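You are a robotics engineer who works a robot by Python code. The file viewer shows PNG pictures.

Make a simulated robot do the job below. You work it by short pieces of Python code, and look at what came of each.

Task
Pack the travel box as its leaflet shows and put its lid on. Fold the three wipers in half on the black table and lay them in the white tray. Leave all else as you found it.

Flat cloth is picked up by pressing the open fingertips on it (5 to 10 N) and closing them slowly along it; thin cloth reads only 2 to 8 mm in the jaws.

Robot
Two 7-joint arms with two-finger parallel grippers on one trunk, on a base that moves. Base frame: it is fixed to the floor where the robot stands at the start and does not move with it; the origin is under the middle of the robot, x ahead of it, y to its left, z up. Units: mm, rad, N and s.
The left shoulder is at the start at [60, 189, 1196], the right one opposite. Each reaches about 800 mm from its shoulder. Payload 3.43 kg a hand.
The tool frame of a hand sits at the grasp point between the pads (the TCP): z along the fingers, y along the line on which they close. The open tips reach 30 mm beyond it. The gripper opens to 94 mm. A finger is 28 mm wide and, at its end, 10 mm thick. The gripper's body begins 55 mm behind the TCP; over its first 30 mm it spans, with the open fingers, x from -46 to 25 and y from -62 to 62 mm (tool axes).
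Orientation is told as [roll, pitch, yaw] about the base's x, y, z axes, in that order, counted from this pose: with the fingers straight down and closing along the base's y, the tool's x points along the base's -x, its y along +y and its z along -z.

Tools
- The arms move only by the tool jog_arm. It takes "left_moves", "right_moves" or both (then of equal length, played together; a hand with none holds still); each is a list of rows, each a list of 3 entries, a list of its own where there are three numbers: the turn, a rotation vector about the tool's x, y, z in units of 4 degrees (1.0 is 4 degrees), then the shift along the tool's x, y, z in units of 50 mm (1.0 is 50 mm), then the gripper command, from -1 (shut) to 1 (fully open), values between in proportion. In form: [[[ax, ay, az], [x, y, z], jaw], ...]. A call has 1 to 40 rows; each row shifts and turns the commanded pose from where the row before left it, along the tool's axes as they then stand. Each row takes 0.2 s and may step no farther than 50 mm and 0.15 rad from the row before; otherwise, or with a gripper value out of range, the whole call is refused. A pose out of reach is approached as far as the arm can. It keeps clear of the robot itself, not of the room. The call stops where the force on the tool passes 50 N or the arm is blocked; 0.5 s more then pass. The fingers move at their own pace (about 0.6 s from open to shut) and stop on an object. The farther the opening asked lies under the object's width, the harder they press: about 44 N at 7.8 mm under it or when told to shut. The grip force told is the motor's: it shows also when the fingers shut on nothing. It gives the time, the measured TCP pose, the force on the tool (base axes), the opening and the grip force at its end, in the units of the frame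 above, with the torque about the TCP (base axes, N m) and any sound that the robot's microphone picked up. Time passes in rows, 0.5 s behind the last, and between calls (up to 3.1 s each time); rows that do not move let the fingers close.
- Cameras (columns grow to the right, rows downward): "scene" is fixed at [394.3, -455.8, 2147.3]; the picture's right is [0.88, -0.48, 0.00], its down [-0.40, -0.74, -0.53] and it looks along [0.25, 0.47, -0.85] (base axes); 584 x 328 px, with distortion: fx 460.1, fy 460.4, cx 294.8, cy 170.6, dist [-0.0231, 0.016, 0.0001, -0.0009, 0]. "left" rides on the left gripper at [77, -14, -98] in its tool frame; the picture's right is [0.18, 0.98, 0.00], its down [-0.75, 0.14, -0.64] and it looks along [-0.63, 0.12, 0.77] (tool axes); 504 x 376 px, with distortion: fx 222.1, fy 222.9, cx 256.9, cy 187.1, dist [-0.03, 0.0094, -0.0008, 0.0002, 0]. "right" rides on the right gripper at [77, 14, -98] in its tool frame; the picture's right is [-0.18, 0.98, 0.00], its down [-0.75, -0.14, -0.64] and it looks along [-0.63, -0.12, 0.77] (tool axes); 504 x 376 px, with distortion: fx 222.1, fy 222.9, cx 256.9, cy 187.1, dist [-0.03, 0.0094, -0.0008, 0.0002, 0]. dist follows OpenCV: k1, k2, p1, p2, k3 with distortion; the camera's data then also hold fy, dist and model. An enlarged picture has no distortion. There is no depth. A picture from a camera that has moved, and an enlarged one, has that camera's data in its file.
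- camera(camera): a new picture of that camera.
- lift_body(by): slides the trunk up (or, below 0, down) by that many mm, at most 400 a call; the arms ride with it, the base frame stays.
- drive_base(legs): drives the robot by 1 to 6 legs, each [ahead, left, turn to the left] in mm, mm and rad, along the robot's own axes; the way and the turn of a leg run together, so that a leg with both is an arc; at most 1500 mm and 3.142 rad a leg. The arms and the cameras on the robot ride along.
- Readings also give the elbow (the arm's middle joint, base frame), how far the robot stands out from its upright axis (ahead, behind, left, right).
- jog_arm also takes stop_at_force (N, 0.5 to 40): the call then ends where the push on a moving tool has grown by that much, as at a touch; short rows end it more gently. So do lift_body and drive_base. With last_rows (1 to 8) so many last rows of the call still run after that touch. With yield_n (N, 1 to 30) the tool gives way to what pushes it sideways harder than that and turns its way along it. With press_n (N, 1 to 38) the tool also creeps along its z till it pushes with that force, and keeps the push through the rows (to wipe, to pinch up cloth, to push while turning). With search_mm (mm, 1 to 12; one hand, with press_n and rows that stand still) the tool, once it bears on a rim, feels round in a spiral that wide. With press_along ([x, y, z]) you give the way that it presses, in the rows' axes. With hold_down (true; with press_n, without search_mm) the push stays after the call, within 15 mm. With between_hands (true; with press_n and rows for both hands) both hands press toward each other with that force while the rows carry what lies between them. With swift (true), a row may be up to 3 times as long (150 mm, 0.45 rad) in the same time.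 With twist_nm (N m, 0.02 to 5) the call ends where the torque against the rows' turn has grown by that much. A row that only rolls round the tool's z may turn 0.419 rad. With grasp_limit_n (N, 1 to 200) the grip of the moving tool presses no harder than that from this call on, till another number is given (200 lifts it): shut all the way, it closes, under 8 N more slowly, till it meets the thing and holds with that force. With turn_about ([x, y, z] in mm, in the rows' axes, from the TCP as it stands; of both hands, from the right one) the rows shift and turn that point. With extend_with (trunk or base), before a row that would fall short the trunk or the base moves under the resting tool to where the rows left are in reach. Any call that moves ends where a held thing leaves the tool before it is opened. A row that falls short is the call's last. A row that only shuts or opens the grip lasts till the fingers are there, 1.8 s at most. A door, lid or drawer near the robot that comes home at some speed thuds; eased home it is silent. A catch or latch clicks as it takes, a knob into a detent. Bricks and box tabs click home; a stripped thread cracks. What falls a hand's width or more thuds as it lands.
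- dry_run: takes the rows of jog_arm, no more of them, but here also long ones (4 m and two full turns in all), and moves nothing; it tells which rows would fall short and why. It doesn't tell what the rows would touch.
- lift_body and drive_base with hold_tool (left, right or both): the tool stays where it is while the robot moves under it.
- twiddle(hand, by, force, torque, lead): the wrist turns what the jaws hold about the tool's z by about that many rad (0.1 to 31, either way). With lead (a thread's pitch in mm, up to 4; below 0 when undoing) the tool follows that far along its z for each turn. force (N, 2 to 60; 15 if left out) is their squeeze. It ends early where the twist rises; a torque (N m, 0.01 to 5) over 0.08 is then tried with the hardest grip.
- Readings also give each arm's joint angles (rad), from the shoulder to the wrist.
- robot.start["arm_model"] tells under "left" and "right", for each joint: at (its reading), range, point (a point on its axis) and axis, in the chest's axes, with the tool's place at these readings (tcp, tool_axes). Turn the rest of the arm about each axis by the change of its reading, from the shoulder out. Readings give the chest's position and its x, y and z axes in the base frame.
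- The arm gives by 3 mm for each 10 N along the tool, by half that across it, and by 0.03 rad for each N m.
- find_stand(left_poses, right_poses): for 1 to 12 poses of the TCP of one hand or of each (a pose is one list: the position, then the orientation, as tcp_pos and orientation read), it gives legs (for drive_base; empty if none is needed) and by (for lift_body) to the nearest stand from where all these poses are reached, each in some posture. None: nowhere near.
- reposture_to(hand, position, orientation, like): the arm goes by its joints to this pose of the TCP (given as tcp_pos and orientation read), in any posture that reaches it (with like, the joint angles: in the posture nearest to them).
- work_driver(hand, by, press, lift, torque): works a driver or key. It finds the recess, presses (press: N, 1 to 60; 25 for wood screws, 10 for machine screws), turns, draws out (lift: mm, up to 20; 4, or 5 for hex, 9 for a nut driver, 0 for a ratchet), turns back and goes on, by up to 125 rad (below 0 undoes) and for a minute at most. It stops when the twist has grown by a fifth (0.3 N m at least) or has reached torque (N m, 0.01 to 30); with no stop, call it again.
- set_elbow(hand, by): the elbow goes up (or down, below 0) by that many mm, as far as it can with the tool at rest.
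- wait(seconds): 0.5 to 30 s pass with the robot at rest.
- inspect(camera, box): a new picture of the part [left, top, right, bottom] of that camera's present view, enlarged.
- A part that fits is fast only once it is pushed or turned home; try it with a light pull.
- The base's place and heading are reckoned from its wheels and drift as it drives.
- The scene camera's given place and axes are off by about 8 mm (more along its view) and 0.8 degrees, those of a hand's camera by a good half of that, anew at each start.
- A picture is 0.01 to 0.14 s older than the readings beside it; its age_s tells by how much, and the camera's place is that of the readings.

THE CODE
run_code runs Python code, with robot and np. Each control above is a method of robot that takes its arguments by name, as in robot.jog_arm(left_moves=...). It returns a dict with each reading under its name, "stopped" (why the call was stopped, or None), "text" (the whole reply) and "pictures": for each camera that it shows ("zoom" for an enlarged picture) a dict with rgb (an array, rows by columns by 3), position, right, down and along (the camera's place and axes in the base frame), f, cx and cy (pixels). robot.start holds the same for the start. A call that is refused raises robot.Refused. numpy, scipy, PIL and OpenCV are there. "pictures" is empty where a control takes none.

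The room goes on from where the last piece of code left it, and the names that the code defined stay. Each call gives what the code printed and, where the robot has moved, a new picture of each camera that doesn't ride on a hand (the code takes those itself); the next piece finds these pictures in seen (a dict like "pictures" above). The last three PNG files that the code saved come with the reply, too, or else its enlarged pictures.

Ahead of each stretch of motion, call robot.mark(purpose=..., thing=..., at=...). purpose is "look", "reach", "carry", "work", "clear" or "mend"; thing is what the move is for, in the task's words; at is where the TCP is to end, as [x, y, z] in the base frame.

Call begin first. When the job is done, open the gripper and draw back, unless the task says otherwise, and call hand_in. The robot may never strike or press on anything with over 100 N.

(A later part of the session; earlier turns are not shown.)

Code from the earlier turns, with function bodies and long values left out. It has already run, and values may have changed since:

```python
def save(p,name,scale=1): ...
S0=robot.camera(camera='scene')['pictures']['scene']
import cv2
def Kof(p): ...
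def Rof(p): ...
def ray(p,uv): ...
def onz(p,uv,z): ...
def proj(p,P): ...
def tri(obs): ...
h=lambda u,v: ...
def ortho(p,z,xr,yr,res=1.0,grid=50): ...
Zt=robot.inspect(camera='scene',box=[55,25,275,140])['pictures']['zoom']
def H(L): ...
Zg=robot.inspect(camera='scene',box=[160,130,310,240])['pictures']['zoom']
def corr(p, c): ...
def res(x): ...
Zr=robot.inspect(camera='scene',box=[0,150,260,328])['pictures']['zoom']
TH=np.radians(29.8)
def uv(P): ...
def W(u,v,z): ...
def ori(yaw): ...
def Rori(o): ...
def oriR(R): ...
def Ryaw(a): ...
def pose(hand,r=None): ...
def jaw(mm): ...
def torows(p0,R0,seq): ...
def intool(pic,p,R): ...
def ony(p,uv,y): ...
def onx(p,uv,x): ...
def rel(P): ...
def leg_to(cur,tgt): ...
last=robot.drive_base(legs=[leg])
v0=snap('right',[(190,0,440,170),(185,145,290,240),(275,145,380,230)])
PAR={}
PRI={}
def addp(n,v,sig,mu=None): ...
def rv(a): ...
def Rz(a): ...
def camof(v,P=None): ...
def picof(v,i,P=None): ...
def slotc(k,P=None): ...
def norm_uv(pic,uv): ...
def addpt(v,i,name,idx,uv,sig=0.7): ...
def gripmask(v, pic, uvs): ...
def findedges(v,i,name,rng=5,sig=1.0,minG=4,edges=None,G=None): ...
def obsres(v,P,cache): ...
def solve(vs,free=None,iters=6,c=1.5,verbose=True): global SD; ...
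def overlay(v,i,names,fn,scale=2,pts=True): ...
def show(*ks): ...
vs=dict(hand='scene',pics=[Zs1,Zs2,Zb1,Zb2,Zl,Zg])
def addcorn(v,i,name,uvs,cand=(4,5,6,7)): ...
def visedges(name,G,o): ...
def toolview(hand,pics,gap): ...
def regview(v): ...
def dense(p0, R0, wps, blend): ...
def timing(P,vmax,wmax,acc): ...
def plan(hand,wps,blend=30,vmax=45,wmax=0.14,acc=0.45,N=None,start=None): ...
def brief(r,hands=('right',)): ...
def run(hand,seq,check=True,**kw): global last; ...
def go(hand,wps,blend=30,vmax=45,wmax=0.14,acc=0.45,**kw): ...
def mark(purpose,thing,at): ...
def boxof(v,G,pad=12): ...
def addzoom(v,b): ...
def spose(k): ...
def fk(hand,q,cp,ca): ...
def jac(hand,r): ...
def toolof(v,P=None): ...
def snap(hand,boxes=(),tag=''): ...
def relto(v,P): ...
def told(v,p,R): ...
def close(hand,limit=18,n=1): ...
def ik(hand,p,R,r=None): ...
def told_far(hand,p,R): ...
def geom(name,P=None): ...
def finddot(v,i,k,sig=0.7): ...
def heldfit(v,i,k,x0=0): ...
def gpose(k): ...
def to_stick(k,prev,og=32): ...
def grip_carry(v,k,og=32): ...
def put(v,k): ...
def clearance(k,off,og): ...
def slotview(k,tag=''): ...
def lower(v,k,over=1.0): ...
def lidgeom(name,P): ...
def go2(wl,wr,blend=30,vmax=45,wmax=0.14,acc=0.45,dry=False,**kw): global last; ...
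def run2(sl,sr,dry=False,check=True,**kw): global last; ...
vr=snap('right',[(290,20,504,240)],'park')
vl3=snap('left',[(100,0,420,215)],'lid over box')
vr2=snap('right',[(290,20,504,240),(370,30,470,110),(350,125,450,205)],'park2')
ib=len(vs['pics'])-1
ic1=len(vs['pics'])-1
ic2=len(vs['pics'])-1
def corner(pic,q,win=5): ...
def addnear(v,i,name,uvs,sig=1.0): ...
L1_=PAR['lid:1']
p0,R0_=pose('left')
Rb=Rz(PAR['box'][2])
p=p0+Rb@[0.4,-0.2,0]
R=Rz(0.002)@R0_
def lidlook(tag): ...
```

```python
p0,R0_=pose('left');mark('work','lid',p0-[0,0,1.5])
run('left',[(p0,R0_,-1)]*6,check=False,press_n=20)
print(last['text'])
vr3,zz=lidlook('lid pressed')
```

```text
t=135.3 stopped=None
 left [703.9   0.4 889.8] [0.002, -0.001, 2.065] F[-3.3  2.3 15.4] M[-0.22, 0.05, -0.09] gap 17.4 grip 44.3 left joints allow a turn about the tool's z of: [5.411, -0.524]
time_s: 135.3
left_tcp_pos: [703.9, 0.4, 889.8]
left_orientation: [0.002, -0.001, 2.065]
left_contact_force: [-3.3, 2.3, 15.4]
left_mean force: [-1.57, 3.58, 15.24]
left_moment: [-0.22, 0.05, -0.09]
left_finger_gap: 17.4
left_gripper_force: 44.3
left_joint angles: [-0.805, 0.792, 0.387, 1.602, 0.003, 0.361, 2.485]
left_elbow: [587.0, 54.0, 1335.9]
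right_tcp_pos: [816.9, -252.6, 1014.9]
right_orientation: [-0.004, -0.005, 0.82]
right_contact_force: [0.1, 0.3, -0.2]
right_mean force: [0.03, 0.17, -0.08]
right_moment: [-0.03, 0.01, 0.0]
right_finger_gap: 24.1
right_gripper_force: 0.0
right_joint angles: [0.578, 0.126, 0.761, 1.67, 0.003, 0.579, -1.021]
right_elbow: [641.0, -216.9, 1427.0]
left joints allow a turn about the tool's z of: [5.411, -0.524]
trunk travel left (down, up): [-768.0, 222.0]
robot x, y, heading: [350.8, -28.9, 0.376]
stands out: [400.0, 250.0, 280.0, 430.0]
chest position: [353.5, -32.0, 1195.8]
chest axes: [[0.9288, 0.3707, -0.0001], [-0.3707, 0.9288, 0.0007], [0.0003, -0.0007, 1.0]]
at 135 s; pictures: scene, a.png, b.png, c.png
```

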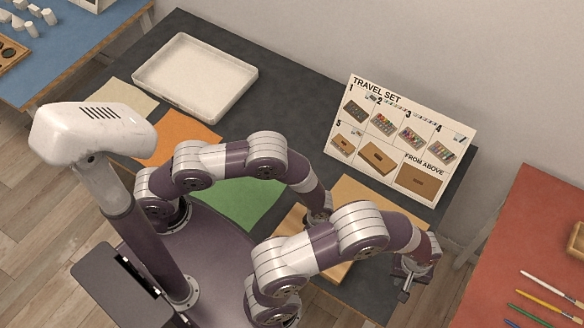

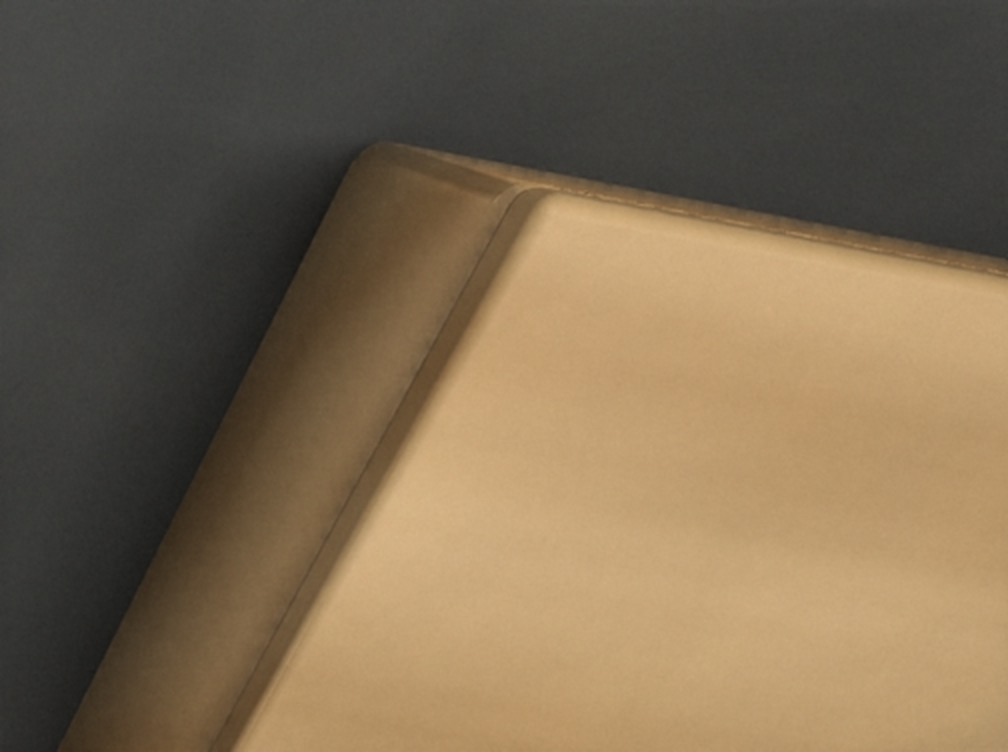

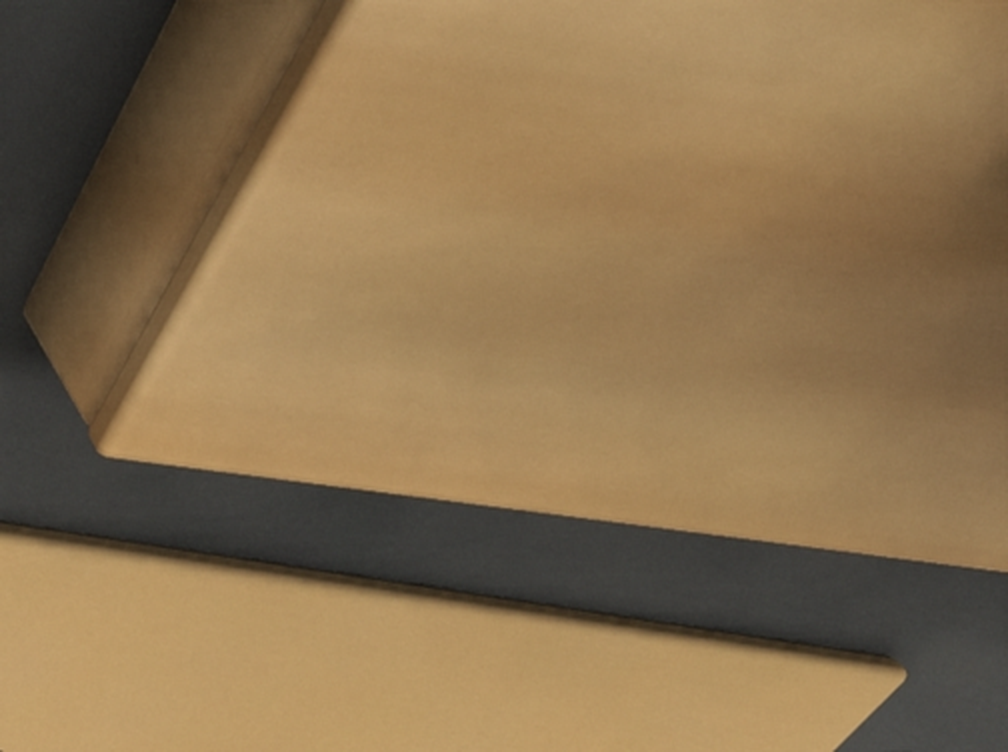

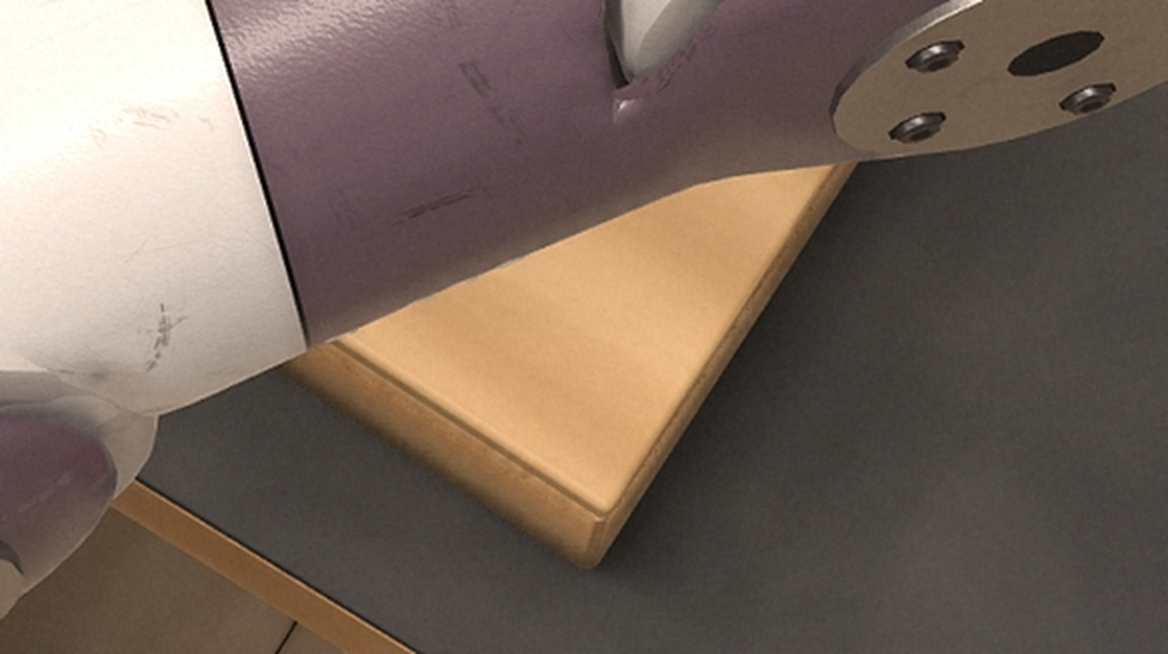

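```python
p0,R0_=pose('left');mark('work','lid',p0)
run('left',[(p0,R0_,-1)]*6,check=False,press_n=30);print(last.get('left_mean force'))
zseat=last['left_tcp_pos'][2]
# rows count from the commanded pose: rise slowly, stop when the pull has grown
p1,R1_=pose('left')
run('left',[(p1+[0,0,d],R1_,-1) for d in (1,2,2.5,2.5,2.5)],check=False);print(last.get('left_mean force'),'risen',last['left_tcp_pos'][2]-zseat)
vr3,zz=lidlook('lid pull')
```

```text
t=136.9 stopped=None
 left [703.9   0.3 889.7] [0.002, -0.001, 2.065] F[-2.9  5.1 27.8] M[0.19, 0.13, 0.05] gap 17.4 grip 44.6 left joints allow a turn about the tool's z of: [5.411, -0.524]
[-2.72, 5.2, 25.94]
t=138.0 stopped=None
 left [703.7   0.4 889.9] [0.002, 0.0, 2.065] F[-2.6  3.4 19.9] M[0.3, 0.1, 0.04] gap 17.4 grip 43.3 left joints allow a turn about the tool's z of: [5.411, -0.524]
[-3.1, 3.27, 19.85] risen 0.1999999999999318
at 138 s; pictures: scene, a.png, b.png, c.png
```

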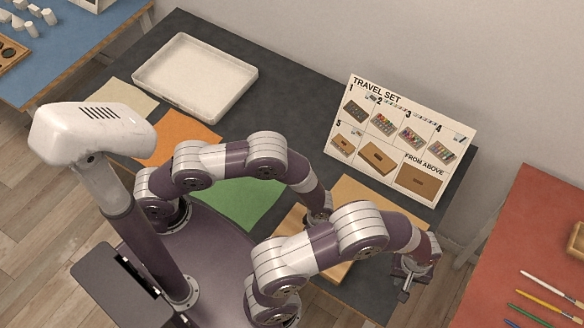

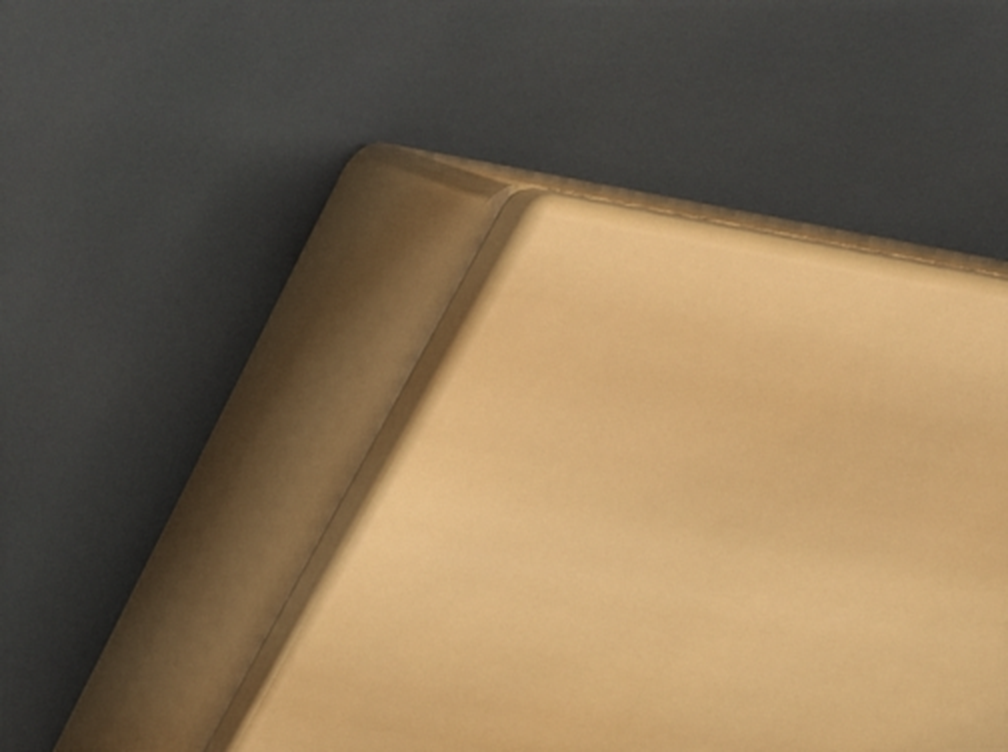

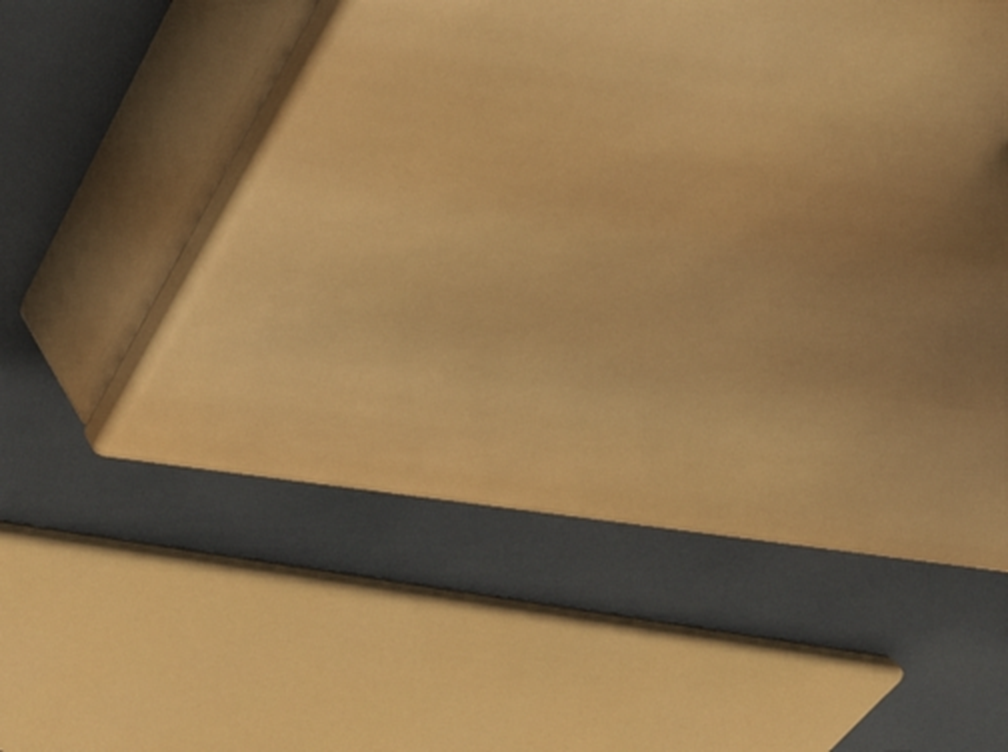

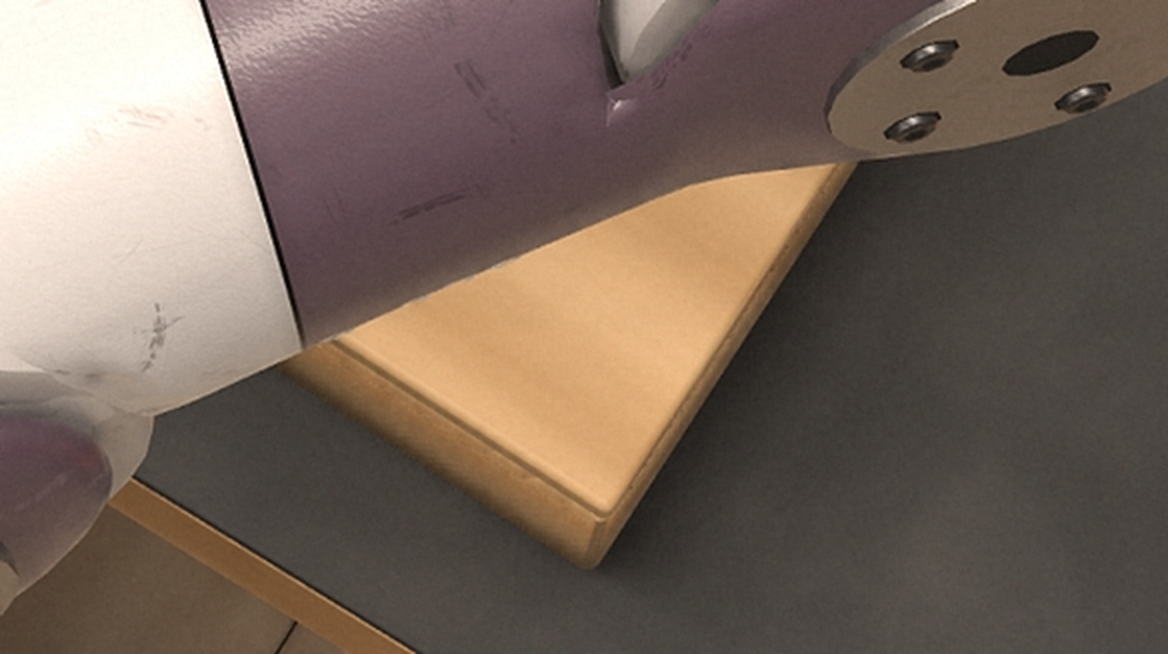

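```python
p1,R1_=pose('left')
run('left',[(p1+[0,0,d],R1_,-1) for d in (4,7.5,9.5,9.5,9.5)],check=False);print(last.get('left_mean force'),'risen',last['left_tcp_pos'][2]-zseat)
vr3,zz=lidlook('lid pull')
```

```text
t=139.7 stopped=None
 left [703.2   0.7 890.3] [0.003, 0.0, 2.065] F[ 0.   0.1 -2.9] M[-0.02, 0.0, 0.0] gap 17.4 grip 44.1 left joints allow a turn about the tool's z of: [5.411, -0.524]
[-0.15, 0.02, -2.91] risen 0.599999999999909
at 140 s; pictures: scene, a.png, b.png, c.png
```

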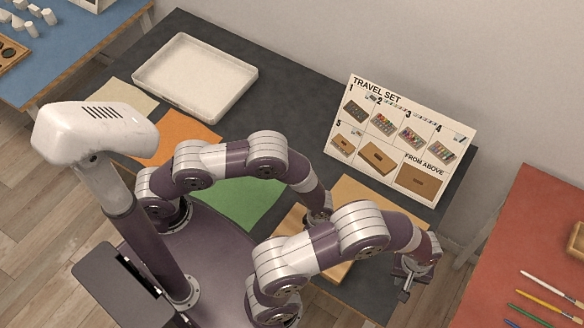

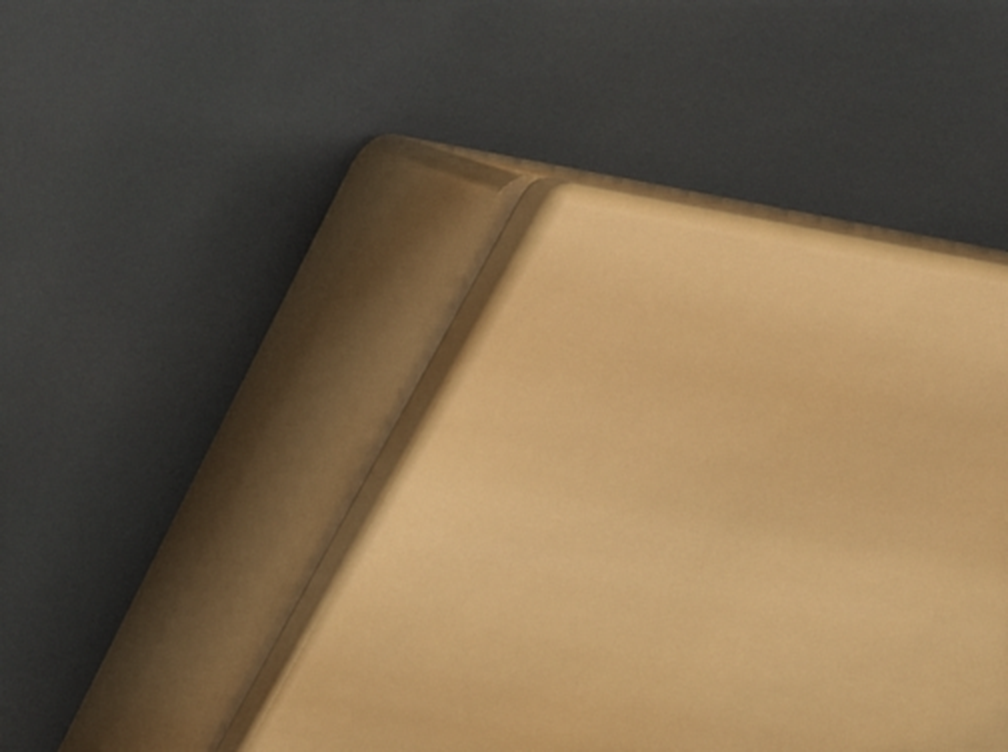

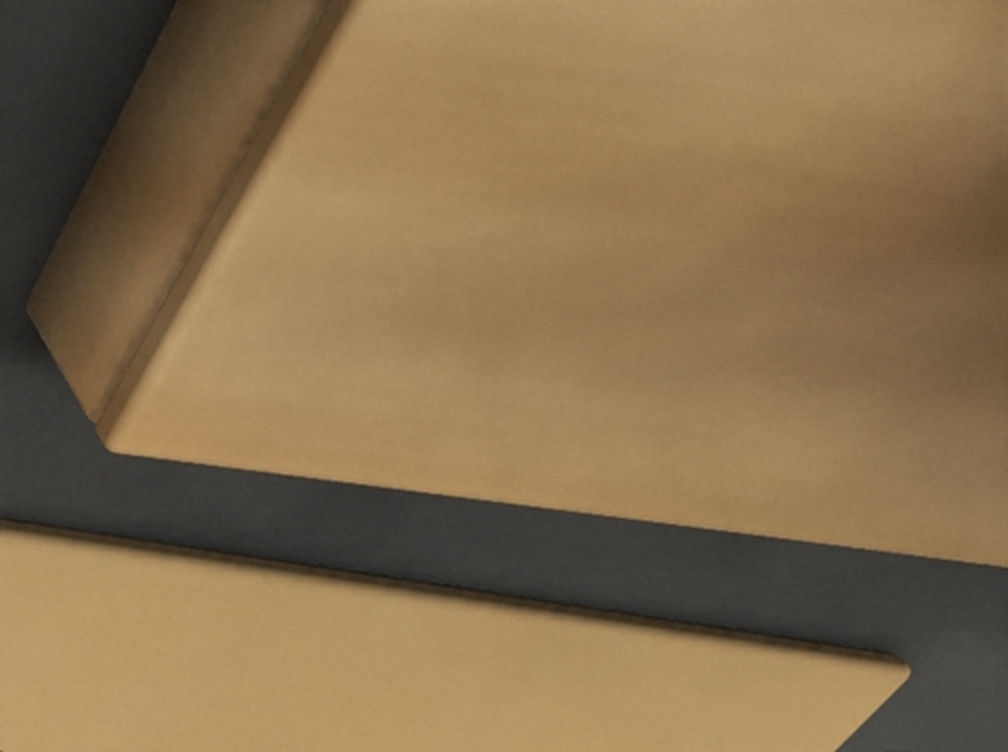

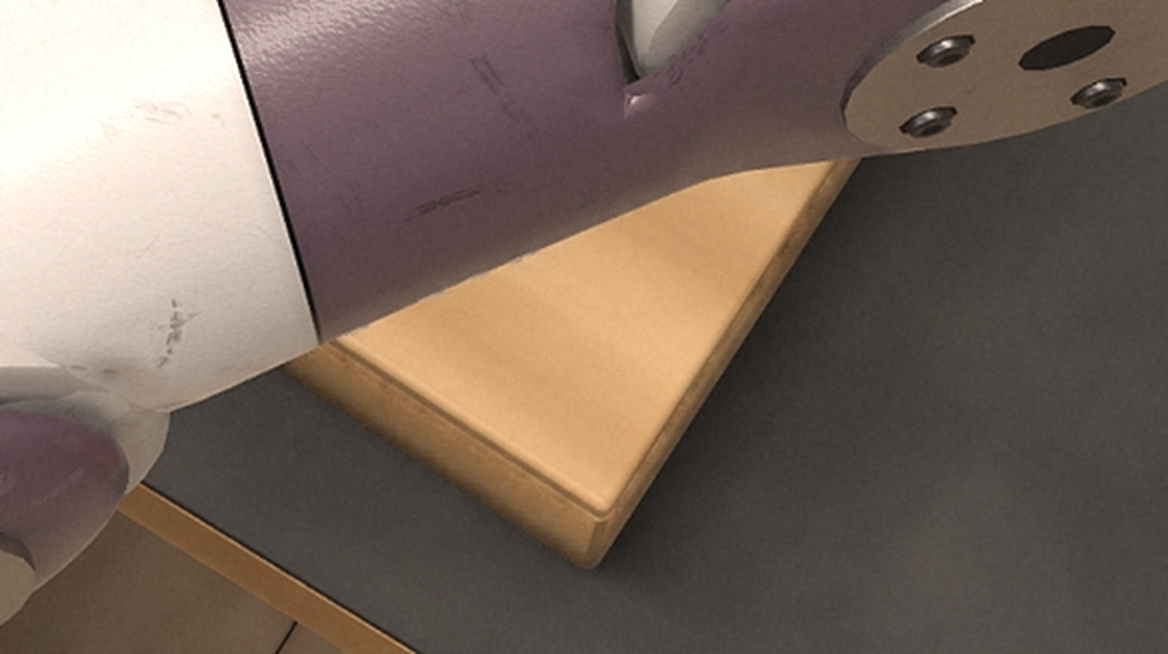

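```python
p1,R1_=pose('left');q=p1+[0.8,-0.5,0];mark('work','lid',q-[0,0,0.6])
run('left',[(q,R1_,-1),(q-[0,0,3],R1_,-1),(q-[0,0,6],R1_,-1)]+[(q-[0,0,6],R1_,-1)]*4,check=False,press_n=36)
print(last.get('left_mean force'),last['left_tcp_pos'][2]-zseat)
vr3,zz=lidlook('lid again')
```

```text
t=141.3 stopped=None
 left [704.1   0.3 887.2] [0.004, 0.002, 2.067] F[-3.2  4.7 31.8] M[0.02, 0.2, 0.06] gap 17.4 grip 43.7 left joints allow a turn about the tool's z of: [5.411, -0.524]
[-3.43, 4.66, 32.47] -2.5
at 141 s; pictures: scene, a.png, b.png, c.png
```

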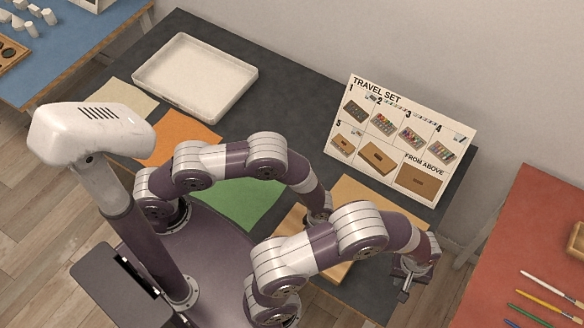

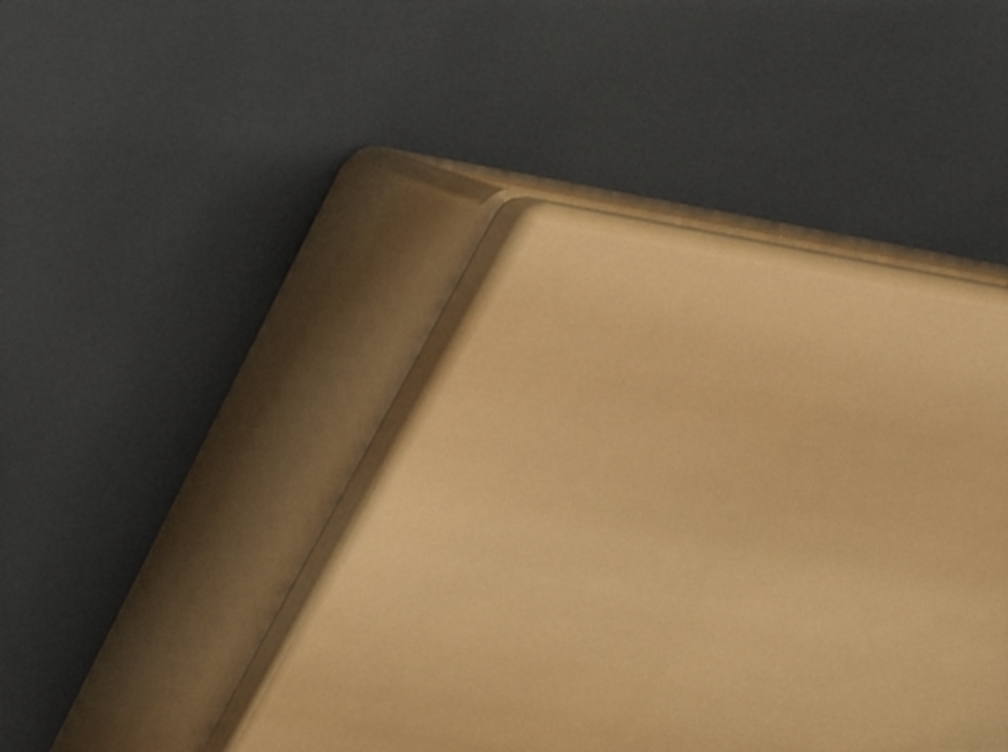

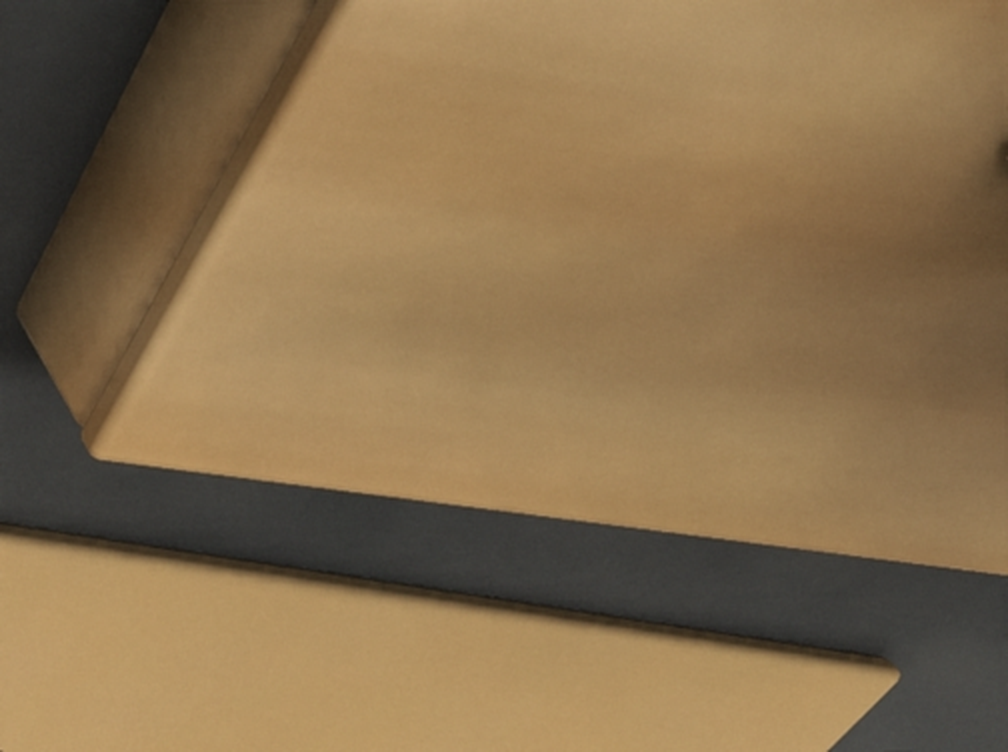

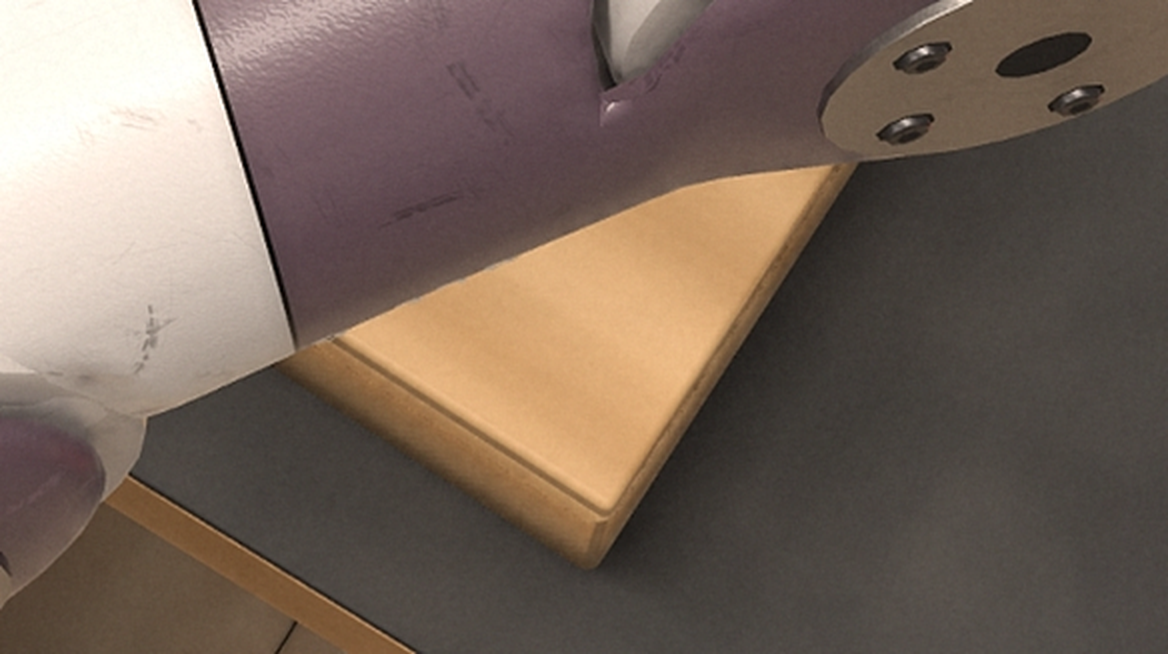

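```python
ZT=PAR['box'][3]-4;print(ZT)
def scn(p): return corr(p,PAR['S'])
print('green',uv(onz(scn(Zg),H([(665,609),(930,274),(585,78),(307,382)]),ZT+1)))
print('orange',uv(onz(scn(Zg),H([(234,346),(514,46)]),ZT+1)),uv(onz(scn(Zt),h(617,461),ZT+1)))
print('beige',uv(onz(scn(Zt),H([(559,436),(310,293),(46,515)]),ZT+1)))
for z in (35,40,45): print('tray',z,uv(onz(scn(Zt),H([(620,408),(960,392),(880,160),(535,180)]),ZT+z)).round(0).tolist())
print('tray foot',uv(onz(scn(Zt),H([(836,553),(1080,297),(422,333),(620,455)]),ZT+2)))
print('leg foot',uv(onz(scn(Zr),H([(527,238),(400,172)]),0)))
print('table corners',uv(onz(scn(S0),H([(354,15),(957,293),(770,655),(104,243)]),ZT)))
a=robot.camera(camera='left')['pictures']['left'];b=robot.camera(camera='right')['pictures']['right']
save(a,'a.png',2);save(b,'b.png',2)
c=robot.inspect(camera='left',box=[380,0,504,200])['pictures']['zoom'];save(c,'c.png',2)
print(uv(np.r_[last['chest position']]))
print(uv(onz(picof(v0,1),H([(250,15)]),60)))
```

```text
821.2445023454923
green [[ 528.9 -148.3  822.2]
 [ 780.1 -153.   822.2]
 [ 782.1   94.9  822.2]
 [ 531.3  100.5  822.2]]
orange [[526.7 149.9 822.2]
 [777.6 145.  822.2]] [781.3 394.8 822.2]
beige [[776.1 444.7 822.2]
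 [778.9 692.3 822.2]
 [527.  696.8 822.2]]
tray 35 [[802.0, 400.0, 856.0], [944.0, 209.0, 856.0], [1094.0, 397.0, 856.0], [936.0, 600.0, 856.0]]
tray 40 [[799.0, 396.0, 861.0], [940.0, 206.0, 861.0], [1090.0, 393.0, 861.0], [933.0, 596.0, 861.0]]
tray 45 [[796.0, 392.0, 866.0], [937.0, 202.0, 866.0], [1087.0, 389.0, 866.0], [930.0, 591.0, 866.0]]
tray foot [[ 801.2  213.2  823.2]
 [1087.3  209.6  823.2]
 [ 794.5  594.   823.2]
 [ 786.1  395.9  823.2]]
leg foot [[535.2 694.6   0. ]
 [512.9 924.7   0. ]]
table corners [[1227.5  750.1  821.2]
 [1244.4 -638.9  821.2]
 [ 502.9 -645.6  821.2]
 [ 492.8  721.5  821.2]]
[ 289.9 -202.8 1195.9]
[[ 482.2 -400.4   60. ]]
at 141 s; pictures: a.png, b.png, c.png
```

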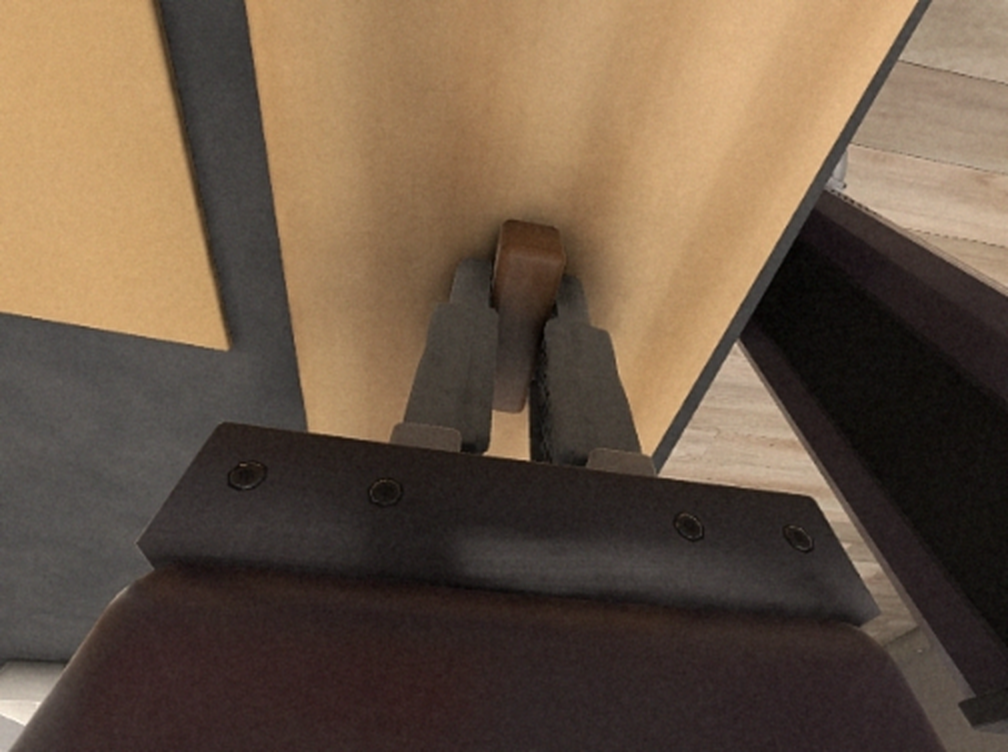

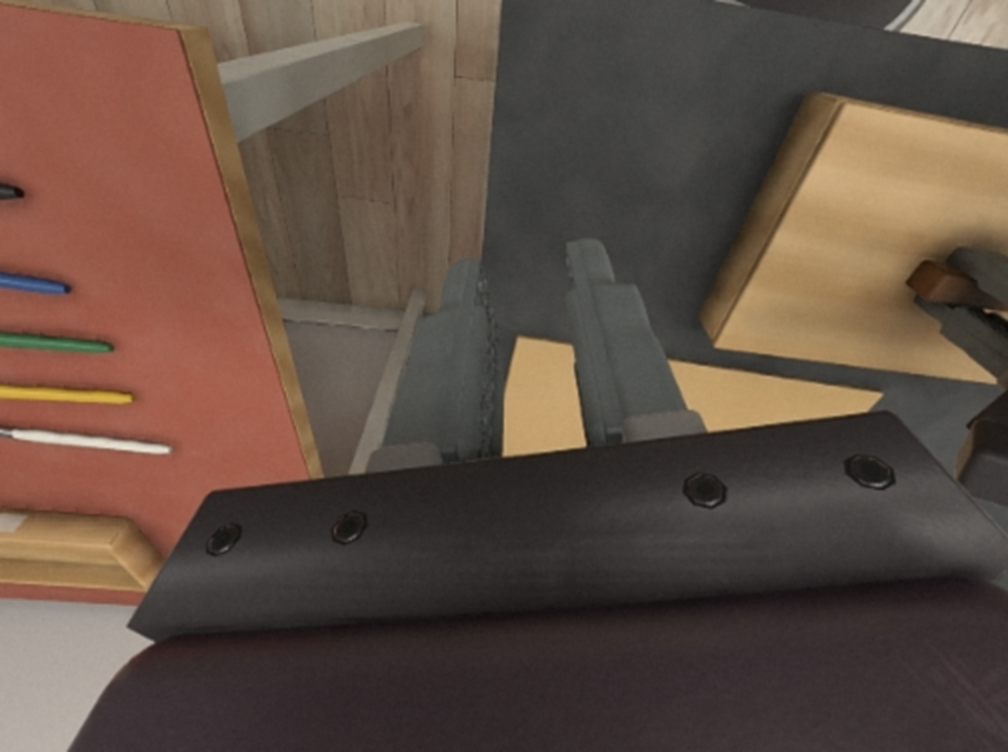

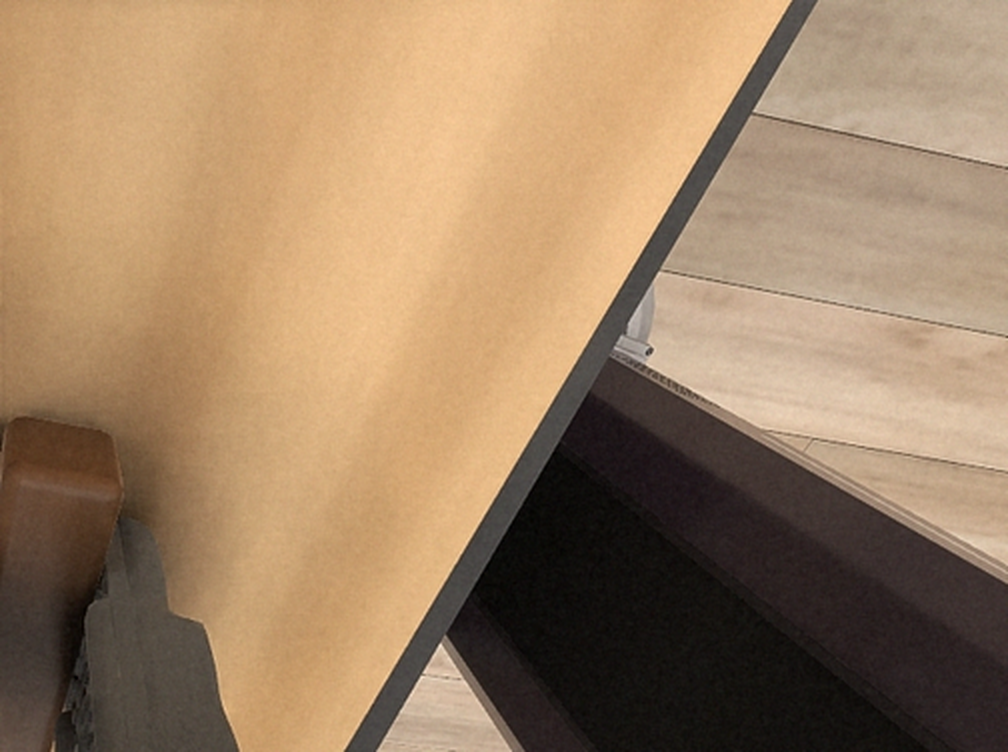

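```python
def hdg(r=None): r=r or last;a=r['chest axes'][0];return np.arctan2(a[1],a[0])
def rf(x,y,z): c=np.array(last['chest position']);return np.r_[c[:2],0]+Rz(hdg())@np.array([x,y,z],float)
def Rt_(yaw,tilt,head):
    # tilt>0: fingers point ahead
    return rv(Rz(head)@np.array([0,-tilt,0]))@Ryaw(head+yaw)
def test(poses,yl=np.pi/2,yr=np.pi/2,hw=109,yc=0):
    hd=hdg();pl,Rl=pose('left');pr,Rr=pose('right')
    sl=[(pl+[0,0,60],Rl,0),(rf(500,hw,940),Rt_(yl,0,hd),0),(rf(500,hw,940),Rt_(yl,0,hd),0)];sr=[(pr,Rr,0),(pr,Rr,0),(rf(500,-hw,940),Rt_(yr,0,hd),0)]
    for x,z,t in poses:
        R=Rt_(yl,t,hd);sl.append((rf(x,yc+hw,z)-30*R[:,2],R,0));R=Rt_(yr,t,hd);sr.append((rf(x,yc-hw,z)-30*R[:,2],R,0))
    print(poses,end=' ');run2(sl,sr,dry=True)
test([(550,823,0),(450,900,0.2),(350,835,0.5)])
test([(550,823,0),(450,900,0.2),(350,835,0.8)])
test([(570,823,-0.1),(470,900,0.3),(370,835,0.8)])
test([(550,960,0.3),(700,960,0.8),(600,840,0.8)])
test([(550,960,0.3),(750,960,1.0),(630,840,0.9)])
test([(550,823,0),(450,900,0.2),(350,835,0.5)],yc=90)
z=robot.inspect(camera='scene',box=[205,140,300,193])['pictures']['zoom'];save(z,'a.png',2)
ortho(scn(Zg),ZT,(380,800),(100,520),0.45,0).save('b.png')
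```

```text
[(550, 823, 0), (450, 900, 0.2), (350, 835, 0.5)] 6 rows: left hand would fall short: row 6 (row 6: joint 3, 7 at its end (1 is at the shoulder); short by 68.0 mm and 0.175 rad; another posture of the arm reaches the last pose; with extend_with the robot looks for a place from which the rows are in reach)
[(550, 823, 0), (450, 900, 0.2), (350, 835, 0.8)] 6 rows: left hand would fall short: row 6 (row 6: joint 3, 7 at its end (1 is at the shoulder); short by 96.0 mm and 0.419 rad; the last pose is in reach with the trunk moved by 50.0 mm; with extend_with the robot looks for a place from which the rows are in reach)
right hand would fall short: row 6 (row 6: joint 3 at its end (1 is at the shoulder); short by 89.0 mm and 0.384 rad; the last pose is in reach with the trunk moved by 150.0 mm; with extend_with the robot looks for a place from which the rows are in reach)
[(570, 823, -0.1), (470, 900, 0.3), (370, 835, 0.8)] 6 rows: left hand would fall short: row 6 (row 6: joint 3, 7 at its end (1 is at the shoulder); short by 101.0 mm and 0.367 rad; another posture of the arm reaches the last pose; with extend_with the robot looks for a place from which the rows are in reach)
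right hand would fall short: row 6 (row 6: joint 3 at its end (1 is at the shoulder); short by 96.0 mm and 0.349 rad; the last pose is in reach with the trunk moved by 150.0 mm; with extend_with the robot looks for a place from which the rows are in reach)
[(550, 960, 0.3), (700, 960, 0.8), (600, 840, 0.8)] 6 rows: left hand would fall short: row 6 (row 6: joint 3, 4, 7 at its end (1 is at the shoulder); short by 51.0 mm and 0.017 rad; another posture of the arm reaches the last pose; with extend_with the robot looks for a place from which the rows are in reach)
[(550, 960, 0.3), (750, 960, 1.0), (630, 840, 0.9)] 6 rows: left hand would fall short: row 6 (row 6: joint 4, 7 at its end (1 is at the shoulder); short by 158.0 mm and 0.087 rad; another posture of the arm reaches the last pose; with extend_with the robot looks for a place from which the rows are in reach)
[(550, 823, 0), (450, 900, 0.2), (350, 835, 0.5)] 6 rows: every row is in reach
at 141 s; pictures: scene, a.png, b.png
```

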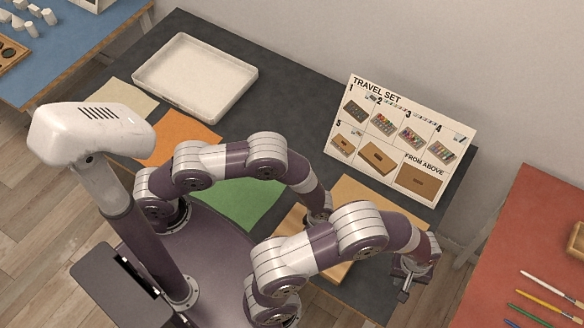

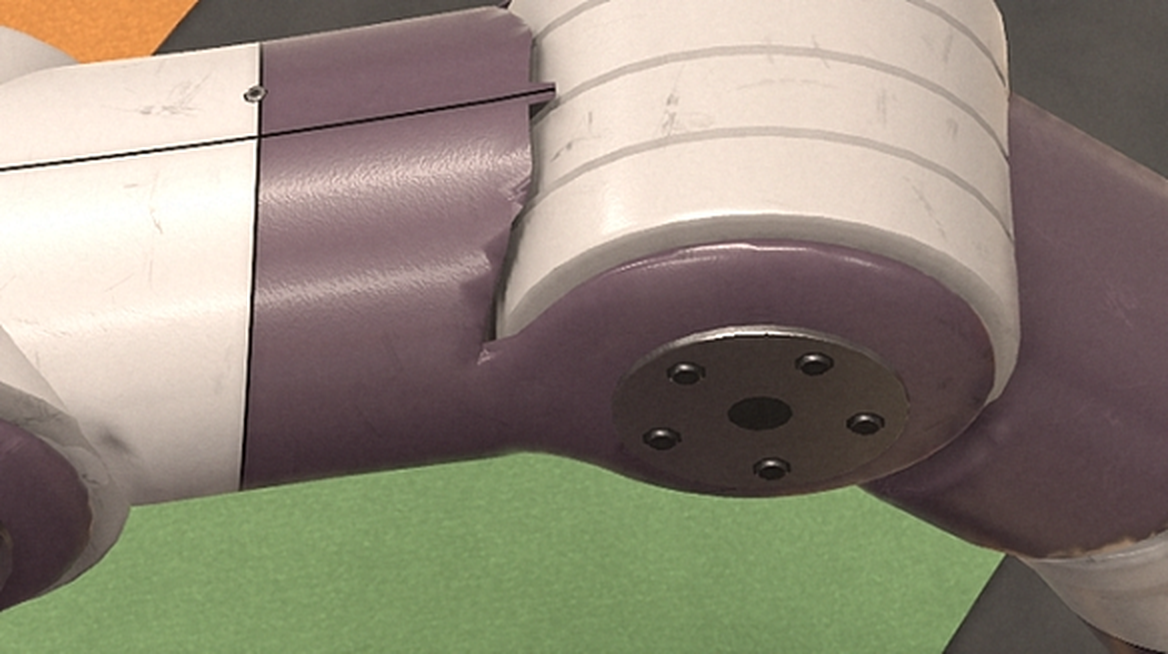

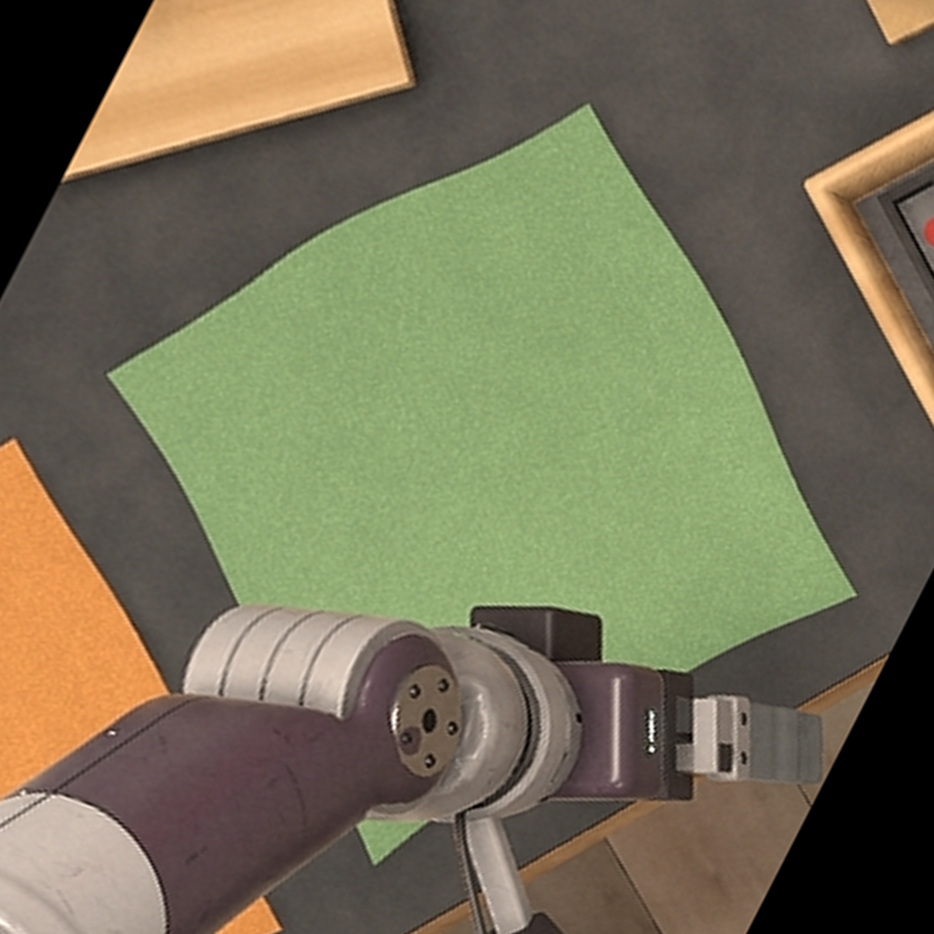

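```python
def test(poses,hw=108,yc=0):
    hd=hdg();pl,Rl=pose('left');pr,Rr=pose('right');yl=-np.pi/2;yr=np.pi/2
    sl=[(pl+[0,0,60],Rl,0),(rf(400,20,960),Rt_(0,0,hd),0),(rf(405,hw,960),Rt_(yl,0,hd),0)];sr=[(pr,Rr,0),(pr,Rr,0),(rf(405,-hw,960),Rt_(yr,0,hd),0)]
    for x,z,t in poses:
        R=Rt_(yl,t,hd);sl.append((rf(x,yc+hw,z)-30*R[:,2],R,0));R=Rt_(yr,t,hd);sr.append((rf(x,yc-hw,z)-30*R[:,2],R,0))
    print(yc,poses,end=' ');run2(sl,sr,dry=True)
for yc in (0,-45,90):
    test([(405,823,0),(480,950,0.2),(380,830,0.35)],yc=yc)
test([(405,823,0),(500,1000,0.2),(730,950,0.9),(630,830,0.4)],yc=90)
test([(405,823,0),(500,1000,0.2),(730,950,0.9),(630,830,0.4)],yc=30)
test([(405,823,0),(500,1000,0.2),(690,950,0.6),(590,830,0.3)],yc=-30)
```

```text
0 [(405, 823, 0), (480, 950, 0.2), (380, 830, 0.35)] 6 rows: every row is in reach
-45 [(405, 823, 0), (480, 950, 0.2), (380, 830, 0.35)] 6 rows: right hand would fall short: row 6 (row 6: joint 3 at its end (1 is at the shoulder); short by 28.0 mm and 0.035 rad; the last pose is in reach with the trunk moved by -300.0 mm; with extend_with the robot looks for a place from which the rows are in reach)
90 [(405, 823, 0), (480, 950, 0.2), (380, 830, 0.35)] 6 rows: every row is in reach
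90 [(405, 823, 0), (500, 1000, 0.2), (730, 950, 0.9), (630, 830, 0.4)] 7 rows: every row is in reach
30 [(405, 823, 0), (500, 1000, 0.2), (730, 950, 0.9), (630, 830, 0.4)] 7 rows: every row is in reach
-30 [(405, 823, 0), (500, 1000, 0.2), (690, 950, 0.6), (590, 830, 0.3)] 7 rows: every row is in reach
at 141 s; pictures: scene
```

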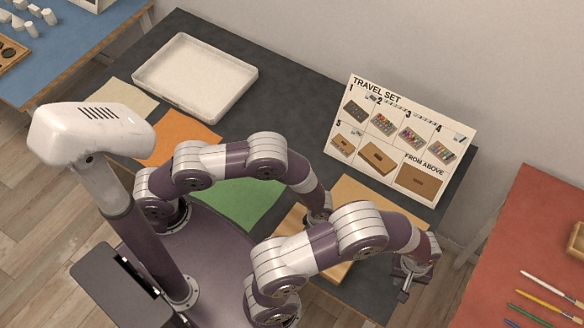

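```python
p1,R1_=pose('left');mark('clear','lid',p1+[0,0,60])
run('left',[(p1+[0,0,6],R1_,-1),(p1+[0,0,11.5],R1_,-1),(p1+[0,0,12],R1_,-1),(p1+[0,0,12],R1_,jaw(40))],check=False)
assert last['left_finger_gap']>30
hd=hdg();pl,Rl=pose('left');OG=56
mark('reach','green wiper',rf(430,108,965))
go2([(pl+[0,0,75],Rl,jaw(40)),(rf(420,30,965),Rt_(0,0,hd),jaw(OG)),(rf(430,108,965),Rt_(-np.pi/2,0,hd),jaw(OG))],
    [(rf(420,-330,1000),Rt_(0.7,0,hd),jaw(OG)),(rf(430,-108,965),Rt_(np.pi/2,0,hd),jaw(OG))],blend=(30,60),wmax=0.147)
def base(r=None): r=r or last;return np.r_[r['chest position'][:2],hdg(r)]
def drive(u,v,head=TH,**kw):
    global last
    t=W(u,v,0);last=robot.drive_base(legs=[leg_to(base(),[t[0],t[1],head])],**kw);brief(last,('left','right'));print('base',uv(np.array(last['chest position'])),hdg()-TH)
mark('reach','green wiper',W(656,82,965))
drive(226,-26)
a=snap('left');b=snap('right');save(a['pics'][0],'a.png',2);save(b['pics'][0],'b.png',2)
save(robot.inspect(camera='scene',box=[262,195,375,290])['pictures']['zoom'],'c.png',2)
```

```text
t=142.4 stopped=None
 left [704.2   0.1 887.3] [0.004, 0.0, 2.065] F[ 0.3 -0.2  0.7] M[0.0, 0.02, 0.0] gap 40.3 grip 0.0 left joints allow a turn about the tool's z of: [5.411, -0.524]
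t=148.6 stopped=None
 left [713.3 227.5 964.9] [0.0, 0.002, -1.192] F[-0.1  0.   0.1] M[-0.01, -0.01, 0.0] gap 56.5 grip 0.0
 right [793.8  27.5 965.3] [0.0, 0.002, 1.955] F[0.  0.1 0.3] M[0.01, 0.0, -0.01] gap 56.3 grip 0.1 left joints allow a turn about the tool's z of: [1.571, -4.363] right joints allow a turn about the tool's z of: [4.363, -1.571]
t=150.6 stopped=None
 left [528.3 394.2 965.1] [0.002, 0.002, -1.059] F[-0.2  0.2  0. ] M[-0.03, -0.02, 0.01] gap 56.5 grip 0.1
 right [634.5 206.5 965.5] [0.0, 0.002, 2.088] F[ 0.   0.2 -0.2] M[0.0, 0.01, -0.01] gap 56.3 grip 0.1
base [ 225.1  -24.1 1195.9] -0.007201145893948824
at 151 s; pictures: scene, a.png, b.png, c.png
```

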